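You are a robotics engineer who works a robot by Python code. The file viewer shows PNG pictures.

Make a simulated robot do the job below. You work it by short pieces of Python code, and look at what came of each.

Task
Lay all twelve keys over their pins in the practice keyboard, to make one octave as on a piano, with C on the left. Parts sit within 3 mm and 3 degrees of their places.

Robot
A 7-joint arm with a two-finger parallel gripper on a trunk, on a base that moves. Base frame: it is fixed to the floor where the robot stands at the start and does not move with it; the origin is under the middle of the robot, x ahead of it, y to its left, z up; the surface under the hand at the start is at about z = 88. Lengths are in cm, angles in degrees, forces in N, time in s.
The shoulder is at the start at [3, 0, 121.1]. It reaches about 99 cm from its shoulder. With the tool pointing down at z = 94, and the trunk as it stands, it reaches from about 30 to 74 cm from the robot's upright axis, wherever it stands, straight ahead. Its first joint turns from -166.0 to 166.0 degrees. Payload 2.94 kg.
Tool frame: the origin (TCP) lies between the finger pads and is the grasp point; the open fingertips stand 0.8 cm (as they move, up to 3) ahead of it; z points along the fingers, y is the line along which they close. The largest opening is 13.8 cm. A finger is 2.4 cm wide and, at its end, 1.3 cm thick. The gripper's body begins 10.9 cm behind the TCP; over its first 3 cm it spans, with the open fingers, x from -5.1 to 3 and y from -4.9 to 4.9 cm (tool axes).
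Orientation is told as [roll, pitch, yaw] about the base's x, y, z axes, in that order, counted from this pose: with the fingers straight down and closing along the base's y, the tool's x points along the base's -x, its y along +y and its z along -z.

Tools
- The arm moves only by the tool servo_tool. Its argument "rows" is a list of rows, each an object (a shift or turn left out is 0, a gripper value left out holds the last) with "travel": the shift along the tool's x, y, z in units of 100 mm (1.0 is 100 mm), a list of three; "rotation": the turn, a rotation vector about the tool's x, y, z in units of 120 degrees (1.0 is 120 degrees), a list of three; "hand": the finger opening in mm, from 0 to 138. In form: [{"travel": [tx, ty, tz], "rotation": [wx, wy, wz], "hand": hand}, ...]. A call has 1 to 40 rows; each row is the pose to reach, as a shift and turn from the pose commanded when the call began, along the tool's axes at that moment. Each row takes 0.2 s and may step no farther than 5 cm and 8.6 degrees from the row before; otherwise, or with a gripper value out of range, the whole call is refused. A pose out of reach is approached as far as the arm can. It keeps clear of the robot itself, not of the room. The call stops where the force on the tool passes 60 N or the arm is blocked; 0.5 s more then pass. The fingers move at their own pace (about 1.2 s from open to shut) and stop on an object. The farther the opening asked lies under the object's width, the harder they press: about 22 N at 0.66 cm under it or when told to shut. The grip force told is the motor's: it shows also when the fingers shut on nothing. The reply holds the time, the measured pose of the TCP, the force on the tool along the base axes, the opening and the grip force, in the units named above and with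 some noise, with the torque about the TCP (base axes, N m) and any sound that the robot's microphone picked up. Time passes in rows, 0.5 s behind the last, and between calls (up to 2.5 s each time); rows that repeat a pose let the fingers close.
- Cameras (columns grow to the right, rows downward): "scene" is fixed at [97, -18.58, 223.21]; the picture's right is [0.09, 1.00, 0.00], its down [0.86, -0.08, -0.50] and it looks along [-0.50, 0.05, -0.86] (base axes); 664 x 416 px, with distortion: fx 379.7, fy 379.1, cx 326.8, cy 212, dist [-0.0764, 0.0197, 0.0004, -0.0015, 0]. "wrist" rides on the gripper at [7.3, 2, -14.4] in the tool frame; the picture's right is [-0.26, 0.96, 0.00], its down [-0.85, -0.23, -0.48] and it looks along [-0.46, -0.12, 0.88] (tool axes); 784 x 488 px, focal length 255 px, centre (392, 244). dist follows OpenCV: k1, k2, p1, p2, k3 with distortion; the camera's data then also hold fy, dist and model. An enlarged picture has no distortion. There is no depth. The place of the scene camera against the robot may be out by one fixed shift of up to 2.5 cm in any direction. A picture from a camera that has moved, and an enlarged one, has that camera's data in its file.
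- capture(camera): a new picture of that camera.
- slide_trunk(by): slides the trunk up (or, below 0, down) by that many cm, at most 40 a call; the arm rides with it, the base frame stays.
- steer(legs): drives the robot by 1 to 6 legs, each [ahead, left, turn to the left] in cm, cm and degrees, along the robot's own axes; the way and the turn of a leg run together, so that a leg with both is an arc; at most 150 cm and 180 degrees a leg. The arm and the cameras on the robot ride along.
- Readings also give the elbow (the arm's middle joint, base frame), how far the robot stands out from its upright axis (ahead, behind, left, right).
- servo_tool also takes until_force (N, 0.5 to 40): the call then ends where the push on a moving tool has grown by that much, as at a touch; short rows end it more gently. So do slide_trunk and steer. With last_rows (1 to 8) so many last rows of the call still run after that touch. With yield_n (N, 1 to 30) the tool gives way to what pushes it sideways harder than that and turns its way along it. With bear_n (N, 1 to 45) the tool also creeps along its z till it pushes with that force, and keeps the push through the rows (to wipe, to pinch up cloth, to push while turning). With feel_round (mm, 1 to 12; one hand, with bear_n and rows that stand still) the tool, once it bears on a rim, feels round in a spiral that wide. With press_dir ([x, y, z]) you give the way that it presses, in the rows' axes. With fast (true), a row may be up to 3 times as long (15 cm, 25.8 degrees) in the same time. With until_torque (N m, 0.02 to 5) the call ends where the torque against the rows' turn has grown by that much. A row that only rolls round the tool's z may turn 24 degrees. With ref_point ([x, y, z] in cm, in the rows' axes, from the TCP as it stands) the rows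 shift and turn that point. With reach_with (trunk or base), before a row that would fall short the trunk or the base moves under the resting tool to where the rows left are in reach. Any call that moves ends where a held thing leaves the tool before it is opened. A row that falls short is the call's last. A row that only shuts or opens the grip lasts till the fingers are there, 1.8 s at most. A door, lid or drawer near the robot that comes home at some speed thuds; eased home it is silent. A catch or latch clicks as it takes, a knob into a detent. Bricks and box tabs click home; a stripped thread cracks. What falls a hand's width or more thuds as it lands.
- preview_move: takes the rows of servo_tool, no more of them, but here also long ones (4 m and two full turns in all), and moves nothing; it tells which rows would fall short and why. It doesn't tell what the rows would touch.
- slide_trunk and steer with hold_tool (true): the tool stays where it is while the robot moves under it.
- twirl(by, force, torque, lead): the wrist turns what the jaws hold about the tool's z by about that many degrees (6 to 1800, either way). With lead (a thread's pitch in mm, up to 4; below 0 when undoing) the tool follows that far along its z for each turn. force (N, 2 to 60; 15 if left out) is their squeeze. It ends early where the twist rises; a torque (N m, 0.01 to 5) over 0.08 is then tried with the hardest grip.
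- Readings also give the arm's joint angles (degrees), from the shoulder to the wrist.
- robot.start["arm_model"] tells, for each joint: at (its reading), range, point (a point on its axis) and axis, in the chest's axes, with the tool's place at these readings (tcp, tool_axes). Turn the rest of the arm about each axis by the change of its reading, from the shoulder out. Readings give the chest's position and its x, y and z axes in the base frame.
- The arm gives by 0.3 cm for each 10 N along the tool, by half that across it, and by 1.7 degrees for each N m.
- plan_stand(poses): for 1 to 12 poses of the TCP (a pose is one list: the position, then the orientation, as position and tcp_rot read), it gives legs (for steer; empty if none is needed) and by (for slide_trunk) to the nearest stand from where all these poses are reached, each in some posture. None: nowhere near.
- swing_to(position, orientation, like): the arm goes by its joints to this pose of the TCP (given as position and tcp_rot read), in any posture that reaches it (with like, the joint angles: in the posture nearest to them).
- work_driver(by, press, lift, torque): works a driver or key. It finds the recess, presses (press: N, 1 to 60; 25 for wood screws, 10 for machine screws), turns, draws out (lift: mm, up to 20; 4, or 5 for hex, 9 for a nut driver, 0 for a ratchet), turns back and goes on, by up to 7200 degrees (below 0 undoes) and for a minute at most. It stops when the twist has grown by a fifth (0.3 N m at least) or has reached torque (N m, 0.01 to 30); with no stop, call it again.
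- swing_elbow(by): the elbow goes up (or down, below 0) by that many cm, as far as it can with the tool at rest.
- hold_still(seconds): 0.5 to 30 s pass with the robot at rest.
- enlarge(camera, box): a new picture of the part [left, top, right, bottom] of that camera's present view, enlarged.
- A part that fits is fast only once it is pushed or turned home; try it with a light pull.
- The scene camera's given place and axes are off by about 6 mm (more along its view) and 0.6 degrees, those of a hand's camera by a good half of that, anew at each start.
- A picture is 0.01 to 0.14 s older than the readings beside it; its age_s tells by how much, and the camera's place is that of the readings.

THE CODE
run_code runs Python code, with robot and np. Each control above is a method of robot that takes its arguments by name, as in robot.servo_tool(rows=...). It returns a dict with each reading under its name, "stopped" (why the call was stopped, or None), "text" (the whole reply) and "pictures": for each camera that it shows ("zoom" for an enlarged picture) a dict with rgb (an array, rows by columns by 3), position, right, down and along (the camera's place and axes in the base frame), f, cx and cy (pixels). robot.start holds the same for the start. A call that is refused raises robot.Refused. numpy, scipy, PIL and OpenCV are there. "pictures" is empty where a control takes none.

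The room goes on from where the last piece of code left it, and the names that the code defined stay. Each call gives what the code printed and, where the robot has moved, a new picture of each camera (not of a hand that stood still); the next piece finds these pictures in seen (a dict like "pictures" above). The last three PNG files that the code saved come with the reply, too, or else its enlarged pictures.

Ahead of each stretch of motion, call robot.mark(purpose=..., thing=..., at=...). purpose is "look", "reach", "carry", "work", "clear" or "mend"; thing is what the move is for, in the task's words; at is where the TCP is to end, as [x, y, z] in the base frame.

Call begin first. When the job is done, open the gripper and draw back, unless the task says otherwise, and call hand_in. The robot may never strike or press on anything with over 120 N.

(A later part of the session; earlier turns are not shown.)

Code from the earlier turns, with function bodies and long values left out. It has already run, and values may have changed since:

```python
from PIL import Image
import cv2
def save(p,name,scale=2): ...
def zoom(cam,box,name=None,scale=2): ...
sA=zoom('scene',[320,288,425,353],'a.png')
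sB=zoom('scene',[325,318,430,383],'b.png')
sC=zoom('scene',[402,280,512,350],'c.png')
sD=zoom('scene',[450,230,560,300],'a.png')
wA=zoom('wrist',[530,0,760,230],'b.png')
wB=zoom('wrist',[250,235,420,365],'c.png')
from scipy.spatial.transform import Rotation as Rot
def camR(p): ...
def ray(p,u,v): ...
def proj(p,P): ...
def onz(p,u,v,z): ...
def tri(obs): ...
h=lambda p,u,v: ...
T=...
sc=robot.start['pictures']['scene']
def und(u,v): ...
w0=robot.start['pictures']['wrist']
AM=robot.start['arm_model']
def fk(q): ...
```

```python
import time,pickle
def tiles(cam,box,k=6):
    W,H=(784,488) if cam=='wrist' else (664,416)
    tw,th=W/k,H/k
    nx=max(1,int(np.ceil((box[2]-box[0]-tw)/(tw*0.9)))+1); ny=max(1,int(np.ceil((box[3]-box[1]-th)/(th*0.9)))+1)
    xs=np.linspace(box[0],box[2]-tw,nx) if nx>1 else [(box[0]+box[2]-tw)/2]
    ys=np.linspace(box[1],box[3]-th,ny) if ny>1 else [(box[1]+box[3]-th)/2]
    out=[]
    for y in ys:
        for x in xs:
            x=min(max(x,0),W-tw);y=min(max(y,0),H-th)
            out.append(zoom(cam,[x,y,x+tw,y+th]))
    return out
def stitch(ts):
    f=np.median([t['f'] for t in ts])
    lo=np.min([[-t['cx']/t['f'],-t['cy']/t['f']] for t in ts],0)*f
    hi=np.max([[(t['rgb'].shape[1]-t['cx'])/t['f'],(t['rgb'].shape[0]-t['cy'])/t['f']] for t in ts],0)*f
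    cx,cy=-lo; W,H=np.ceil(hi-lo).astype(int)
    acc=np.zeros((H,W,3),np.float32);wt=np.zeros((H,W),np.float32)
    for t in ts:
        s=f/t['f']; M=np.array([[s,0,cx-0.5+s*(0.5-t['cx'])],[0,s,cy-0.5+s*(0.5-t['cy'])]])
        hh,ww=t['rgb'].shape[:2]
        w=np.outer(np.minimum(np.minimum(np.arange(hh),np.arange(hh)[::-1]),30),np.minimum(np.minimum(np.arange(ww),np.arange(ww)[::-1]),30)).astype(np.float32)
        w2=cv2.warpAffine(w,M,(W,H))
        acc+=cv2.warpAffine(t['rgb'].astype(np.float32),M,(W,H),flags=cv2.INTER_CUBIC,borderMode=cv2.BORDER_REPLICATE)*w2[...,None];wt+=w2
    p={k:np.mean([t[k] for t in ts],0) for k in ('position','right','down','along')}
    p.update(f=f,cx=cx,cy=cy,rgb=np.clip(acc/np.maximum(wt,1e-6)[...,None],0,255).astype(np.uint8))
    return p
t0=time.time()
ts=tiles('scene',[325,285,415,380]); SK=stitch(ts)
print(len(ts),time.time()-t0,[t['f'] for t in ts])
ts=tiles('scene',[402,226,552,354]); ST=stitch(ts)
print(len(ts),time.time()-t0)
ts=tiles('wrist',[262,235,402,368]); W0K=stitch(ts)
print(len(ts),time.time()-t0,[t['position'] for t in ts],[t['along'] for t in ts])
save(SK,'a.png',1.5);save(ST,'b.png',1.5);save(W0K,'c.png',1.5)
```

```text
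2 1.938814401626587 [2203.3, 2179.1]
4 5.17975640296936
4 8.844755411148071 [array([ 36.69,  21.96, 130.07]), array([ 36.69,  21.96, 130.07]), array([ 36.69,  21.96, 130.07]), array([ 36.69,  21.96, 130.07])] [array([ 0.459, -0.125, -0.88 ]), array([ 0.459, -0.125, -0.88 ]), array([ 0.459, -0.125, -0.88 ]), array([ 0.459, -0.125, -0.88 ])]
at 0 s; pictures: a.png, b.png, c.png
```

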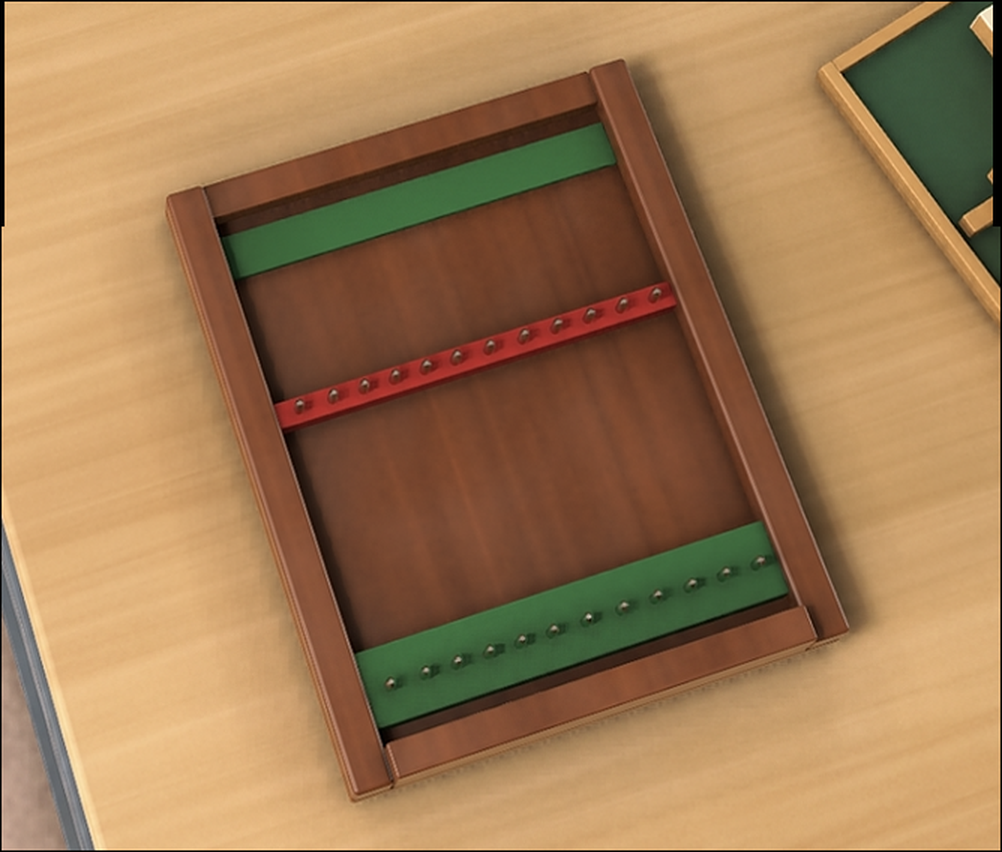

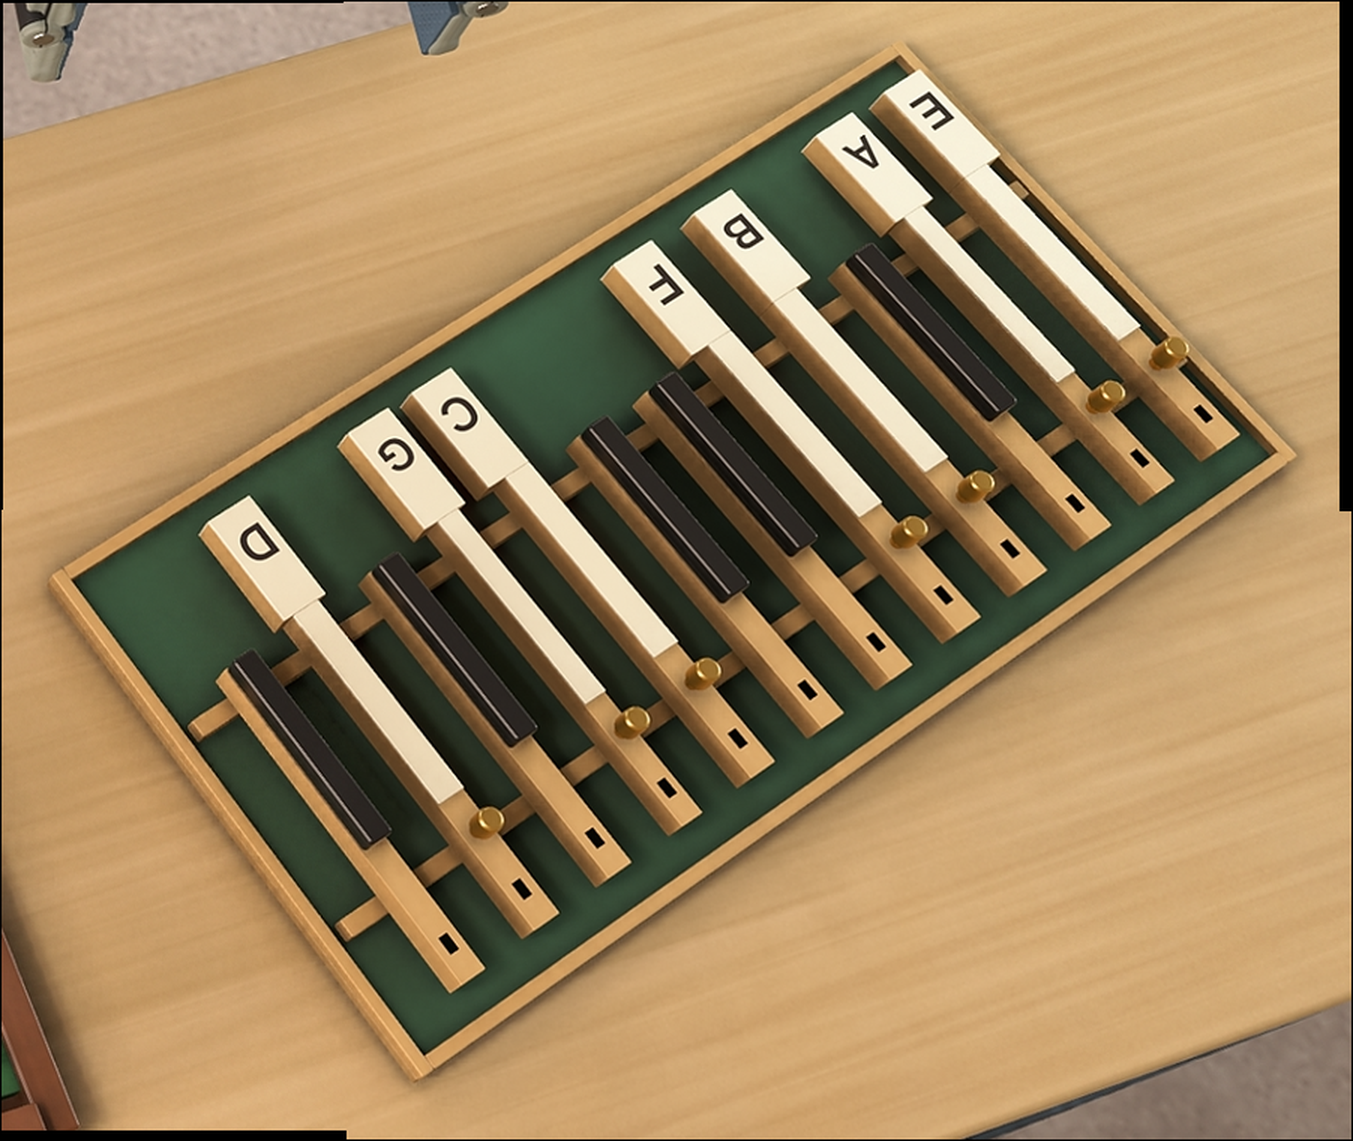

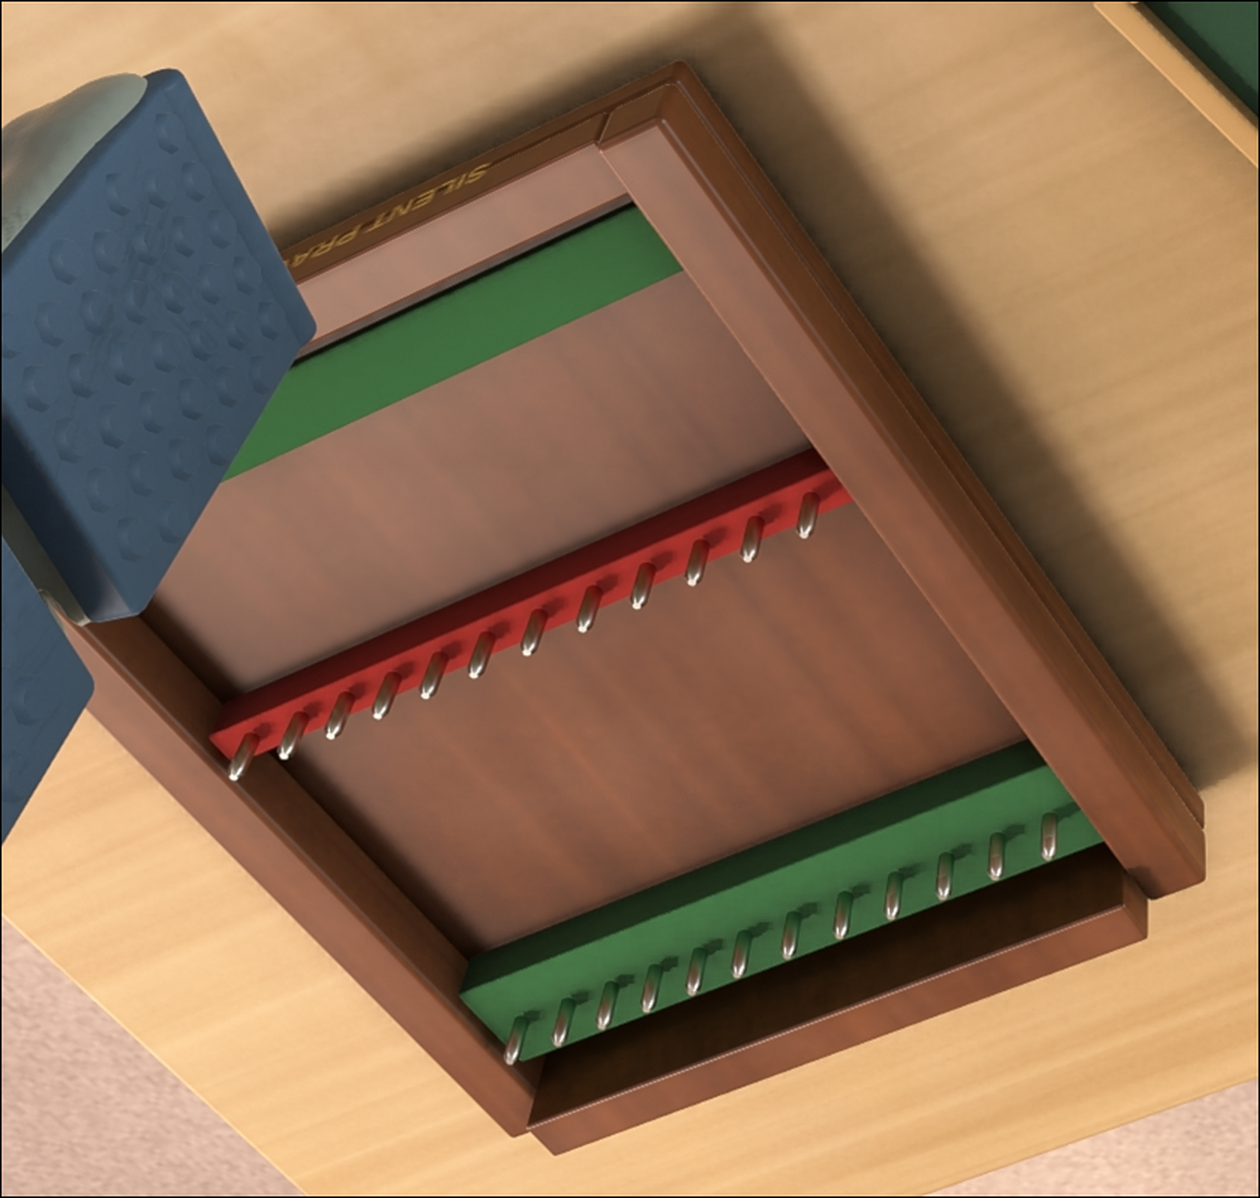

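```python
W0T=stitch(tiles('wrist',[380,0,745,312],4))
robot.mark(purpose='reach',thing='keys',at=[48.6,38.3,115.7])
r=robot.steer(legs=[[10.8,8.7,12]])
print(r['text'])
```

```text
clock: 5.9
position: [47.9, 36.23, 115.55]
tcp_rot: [0.0, 0.0, 10.7]
wrist_force: [0.3, -0.3, -0.5]
wrist_torque: [0.01, 0.03, -0.01]
width: 13.79
grip_force: 0.1
joint angles: [-3.8, 16.2, 26.5, 100.9, -7.9, 64.6, 32.8]
elbow: [23.64, 13.67, 154.87]
trunk travel left (down, up): [-43.1, 2.3]
robot x, y, heading: [8.34, 8.51, 10.6]
stands out: [49.0, 28.3, 29.2, 28.3]
chest position: [8.42, 8.54, 121.09]
chest axes: [[0.983, 0.1835, 0.0], [-0.1835, 0.983, 0.0], [0.0, 0.0, 1.0]]
stops so far: 1
stopped in leg 1: the robot was blocked (the scanner: something stands in the base's way); the commanded pose is now the measured one
at 6 s; pictures: scene, wrist, 038_zoom.png, 039_zoom.png, 040_zoom.png
```

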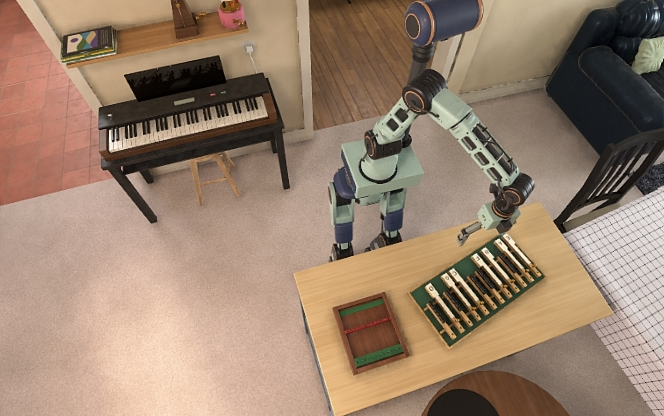

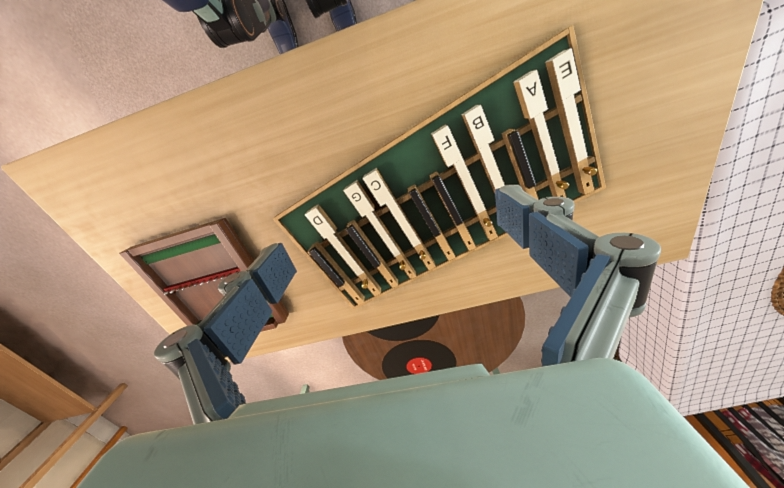

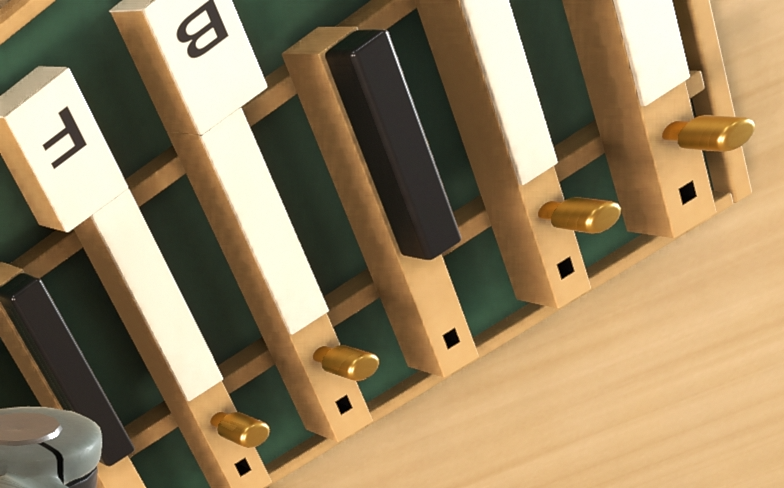

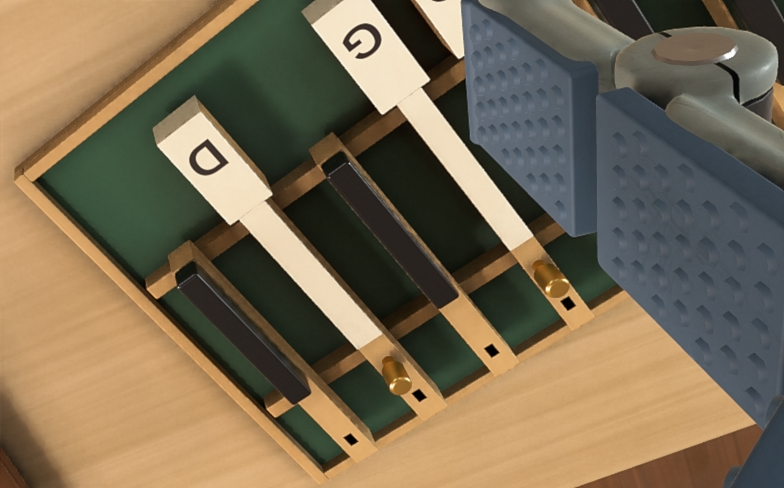

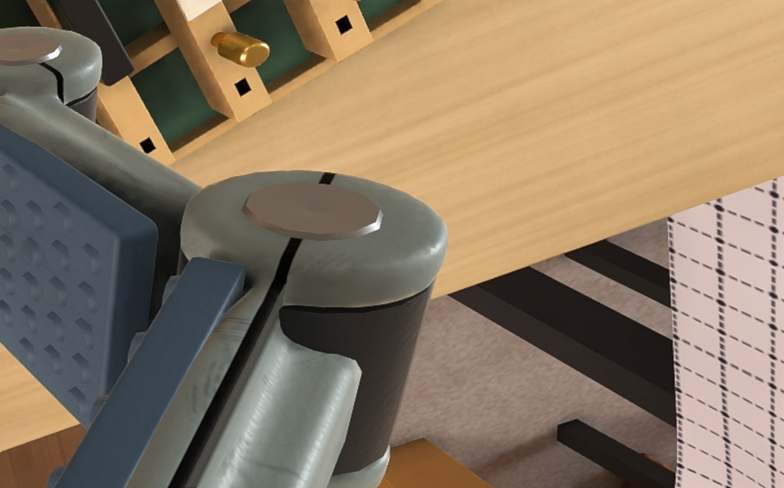

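```python
last=r
W1T=stitch(tiles('wrist',[295,40,605,312],5))
W1K=stitch(tiles('wrist',[115,212,295,345],4))
print(W1T['position'],W1T['along'],W1T['right'],seen['wrist']['position'])
save(W1T,'a.png',1);save(W1K,'b.png',1.5)
def Tm(x,y,z,yaw,pitch=0,roll=0):
    T=np.eye(4);T[:3,:3]=Rot.from_euler('xyz',[roll,pitch,yaw],degrees=True).as_matrix();T[:3,3]=[x,y,z];return T
def ap(T,P): return np.asarray(P,float)@T[:3,:3].T+T[:3,3]
def ortho(p,T,xr,yr,z=0,s=30,grid=1):
    # picture right = local +x, picture up = local +y
    xs=np.arange(xr[0],xr[1],1/s);ys=np.arange(yr[1],yr[0],-1/s)
    X,Y=np.meshgrid(xs,ys);uv=proj(p,ap(T,np.stack([X,Y,0*X+z],-1)))-0.5
    im=cv2.remap(p['rgb'],uv[...,0].astype(np.float32),uv[...,1].astype(np.float32),cv2.INTER_CUBIC)
    if grid:
        for x in np.arange(np.ceil(xr[0]),xr[1],grid):
            c=int(round((x-xr[0])*s));cv2.putText(im,'%g'%x,(c+1,10),0,0.33,(0,255,255));im[::4,min(c,im.shape[1]-1)]=(0,255,255)
        for y in np.arange(np.floor(yr[1]),yr[0],-grid):
            c=int(round((yr[1]-y)*s));cv2.putText(im,'%g'%y,(0,c-1),0,0.33,(0,255,255));im[min(c,im.shape[0]-1),::4]=(0,255,255)
    return im
names=['b1','D','b2','G','C','b3','b4','F','B','b5','A','E']
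sl=[(448,943),(521,889),(593,838),(667,787),(737,739),(807,690),(875,642),(943,595),(1009,549),(1074,503),(1139,458),(1202,414)]
for n,(u,v) in zip(names,sl): print(n,onz(ST,u/1.5,v/1.5,91))
Image.fromarray(np.rot90(ortho(ST,Tm(*onz(ST,448/1.5,943/1.5,91),26),(-22,4),(-3,47),0,36))).save('c.png')
```

```text
[ 40.52  36.69 130.05] [ 0.475 -0.038 -0.879] [0.08  0.997 0.   ] [ 40.52  36.69 130.05]
b1 [72.747 27.076 91.   ]
D [70.951 30.537 91.   ]
b2 [69.238 33.981 91.   ]
G [67.506 37.562 91.   ]
C [65.852 40.998 91.   ]
b3 [64.132 44.499 91.   ]
b4 [62.419 47.958 91.   ]
F [60.721 51.455 91.   ]
B [59.033 54.906 91.   ]
b5 [57.316 58.366 91.   ]
A [55.617 61.861 91.   ]
E [53.928 65.305 91.   ]
at 6 s; pictures: a.png, b.png, c.png
```

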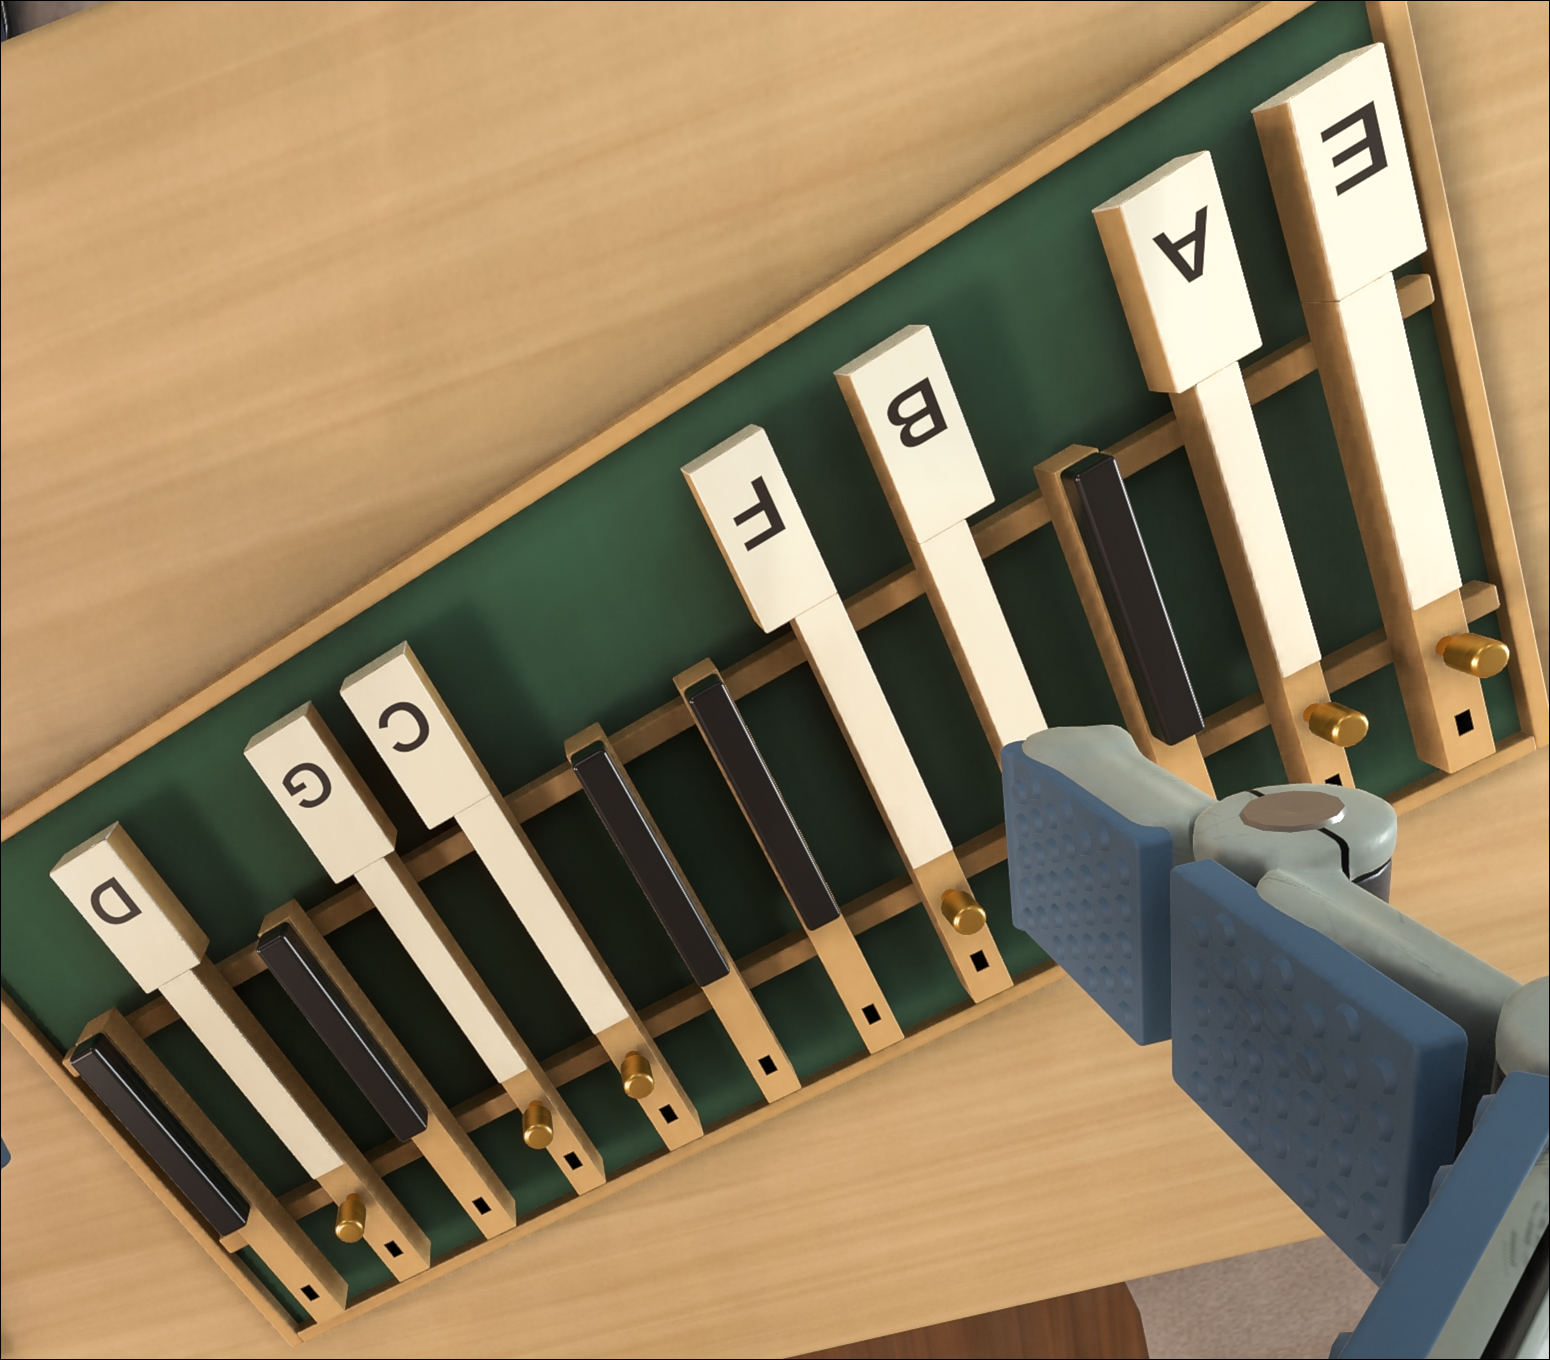

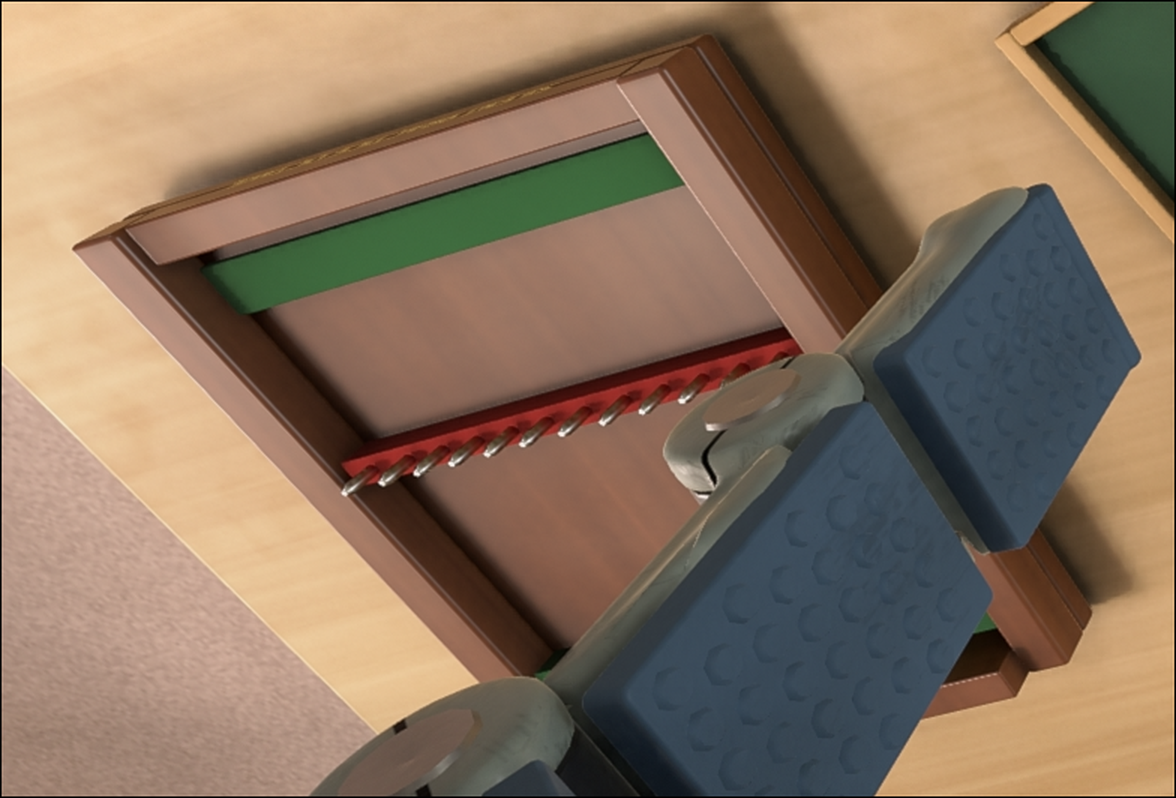

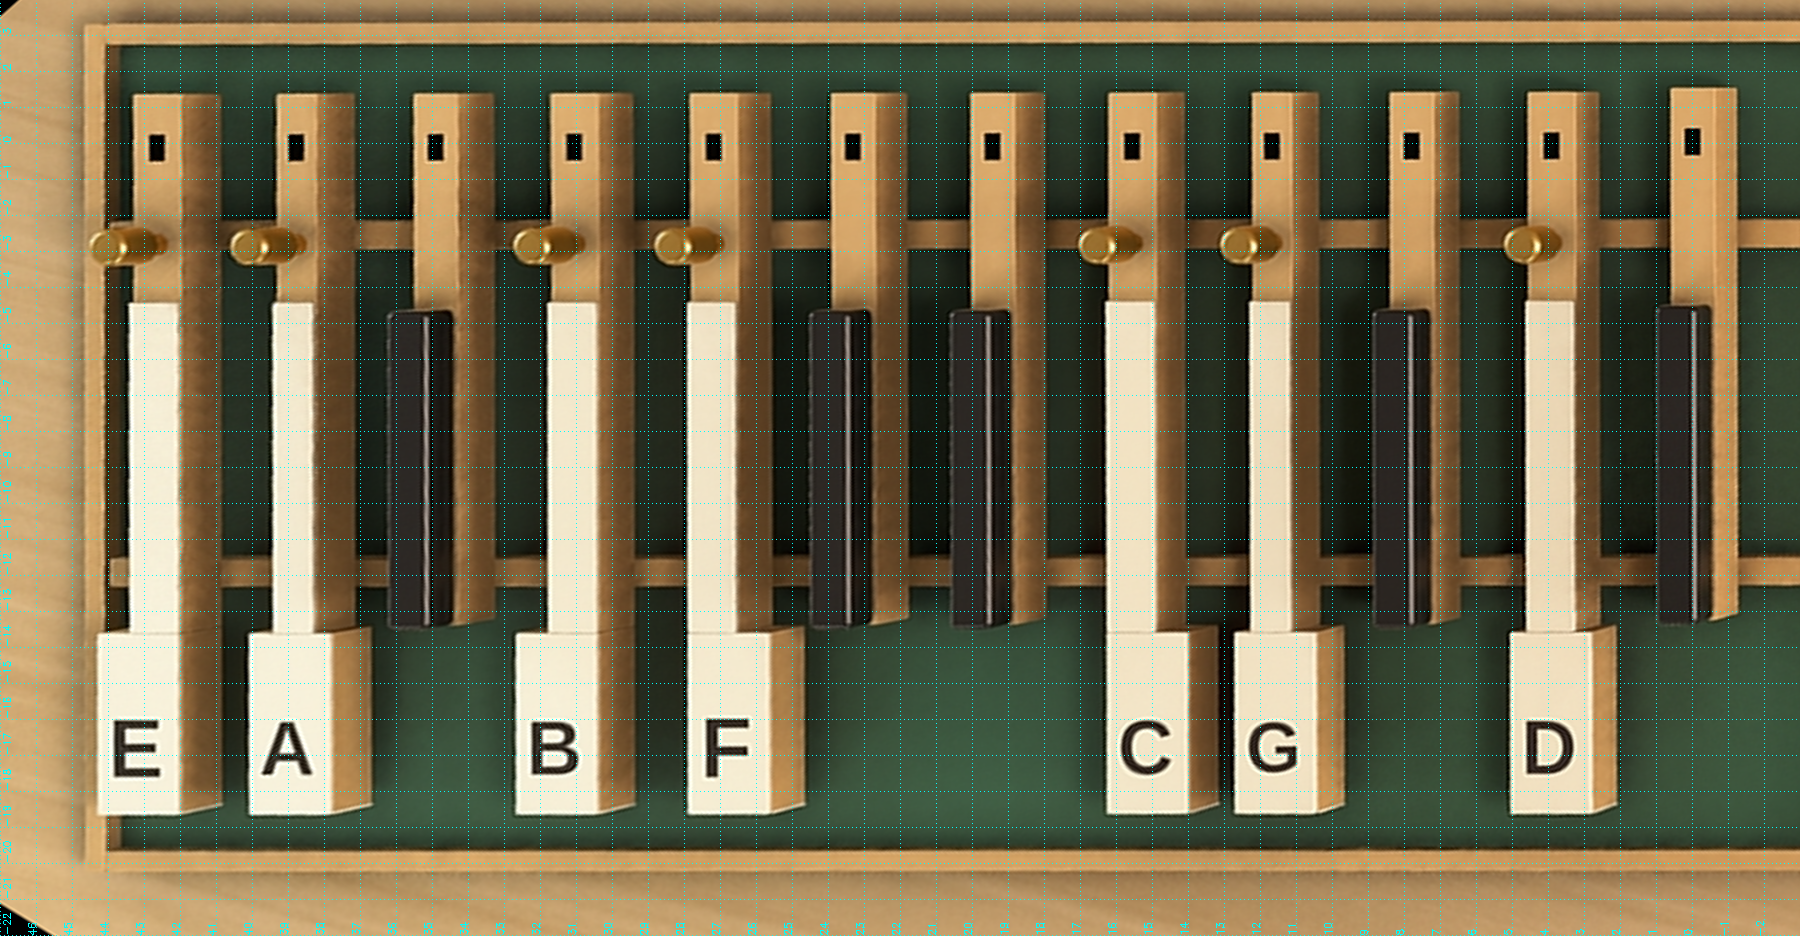

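```python
a=onz(SK,760/1.5,561/1.5,91.7);b=onz(SK,391/1.5,683/1.5,91.7);c=onz(SK,657/1.5,293/1.5,91.7)
print(a,b,c,np.degrees(np.arctan2(*(a-c)[[1,0]])),np.degrees(np.arctan2(*(a-b)[[1,0]]))-90)
TK=Tm(*((a+b)/2),12)
Image.fromarray(np.rot90(ortho(SK,TK,(-22,6),(-11,11),0,45))).save('a.png')
g=lambda p,u,v:(p,u/1.5,v/1.5)
Ti=np.linalg.inv(TK)
for n,o in {'pinG tip':[g(SK,760,561),g(W0K,1049,859)],'pinG base':[g(SK,757,564),g(W0K,1049,819)],'pinB tip':[g(SK,657,293),g(W0K,805,538)],'pinB base':[g(SK,655,296),g(W0K,812,497)],
 'cheekF':[g(SK,625,60),g(W0K,663,118)],'cheekB':[g(SK,847,629),g(W0K,1205,879)],'backwall top L':[g(SK,816,637),g(W0K,1147,938)],'backwall top R':[g(SK,398,778),g(W0K,555,1155)],'backwall top L in':[g(SK,804,606),g(W0K,1124,908)],
 'cheekF in':[g(SK,591,68),g(W0K,599,149)]}.items():
    X,e=tri(o);print(n,ap(Ti,X),e[0])
Image.fromarray(np.rot90(ortho(W0K,TK,(-22,6),(-11,11),-1.3,45))).save('b.png')
Image.fromarray(np.rot90(ortho(SK,TK,(-22,6),(-11,11),-1.3,45))).save('c.png')
```

```text
[75.608  8.027 91.7  ] [78.662 -6.594 91.7  ] [65.191  5.872 91.7  ] 11.687970160482198 11.798344327023244
pinG tip [0.152 7.637 0.014] [0.089 0.189 0.024]
pinG base [ 0.057  7.694 -1.092] [0.066 0.139 0.017]
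pinB tip [-10.519   7.63   -0.009] [0.072 0.118 0.005]
pinB base [-10.673   7.75   -1.135] [0.057 0.095 0.004]
cheekF [-20.107  10.154  -1.03 ] [ 0.045  0.061 -0.003]
cheekB [ 3.317 10.09  -0.939] [0.088 0.217 0.036]
backwall top L [3.33  8.552 0.201] [0.083 0.194 0.03 ]
backwall top R [ 3.311 -8.244  0.315] [0.092 0.144 0.002]
backwall top L in [2.172 8.55  0.223] [0.083 0.19  0.028]
cheekF in [-20.156   8.671  -0.927] [ 0.063  0.082 -0.005]
at 6 s; pictures: a.png, b.png, c.png
```

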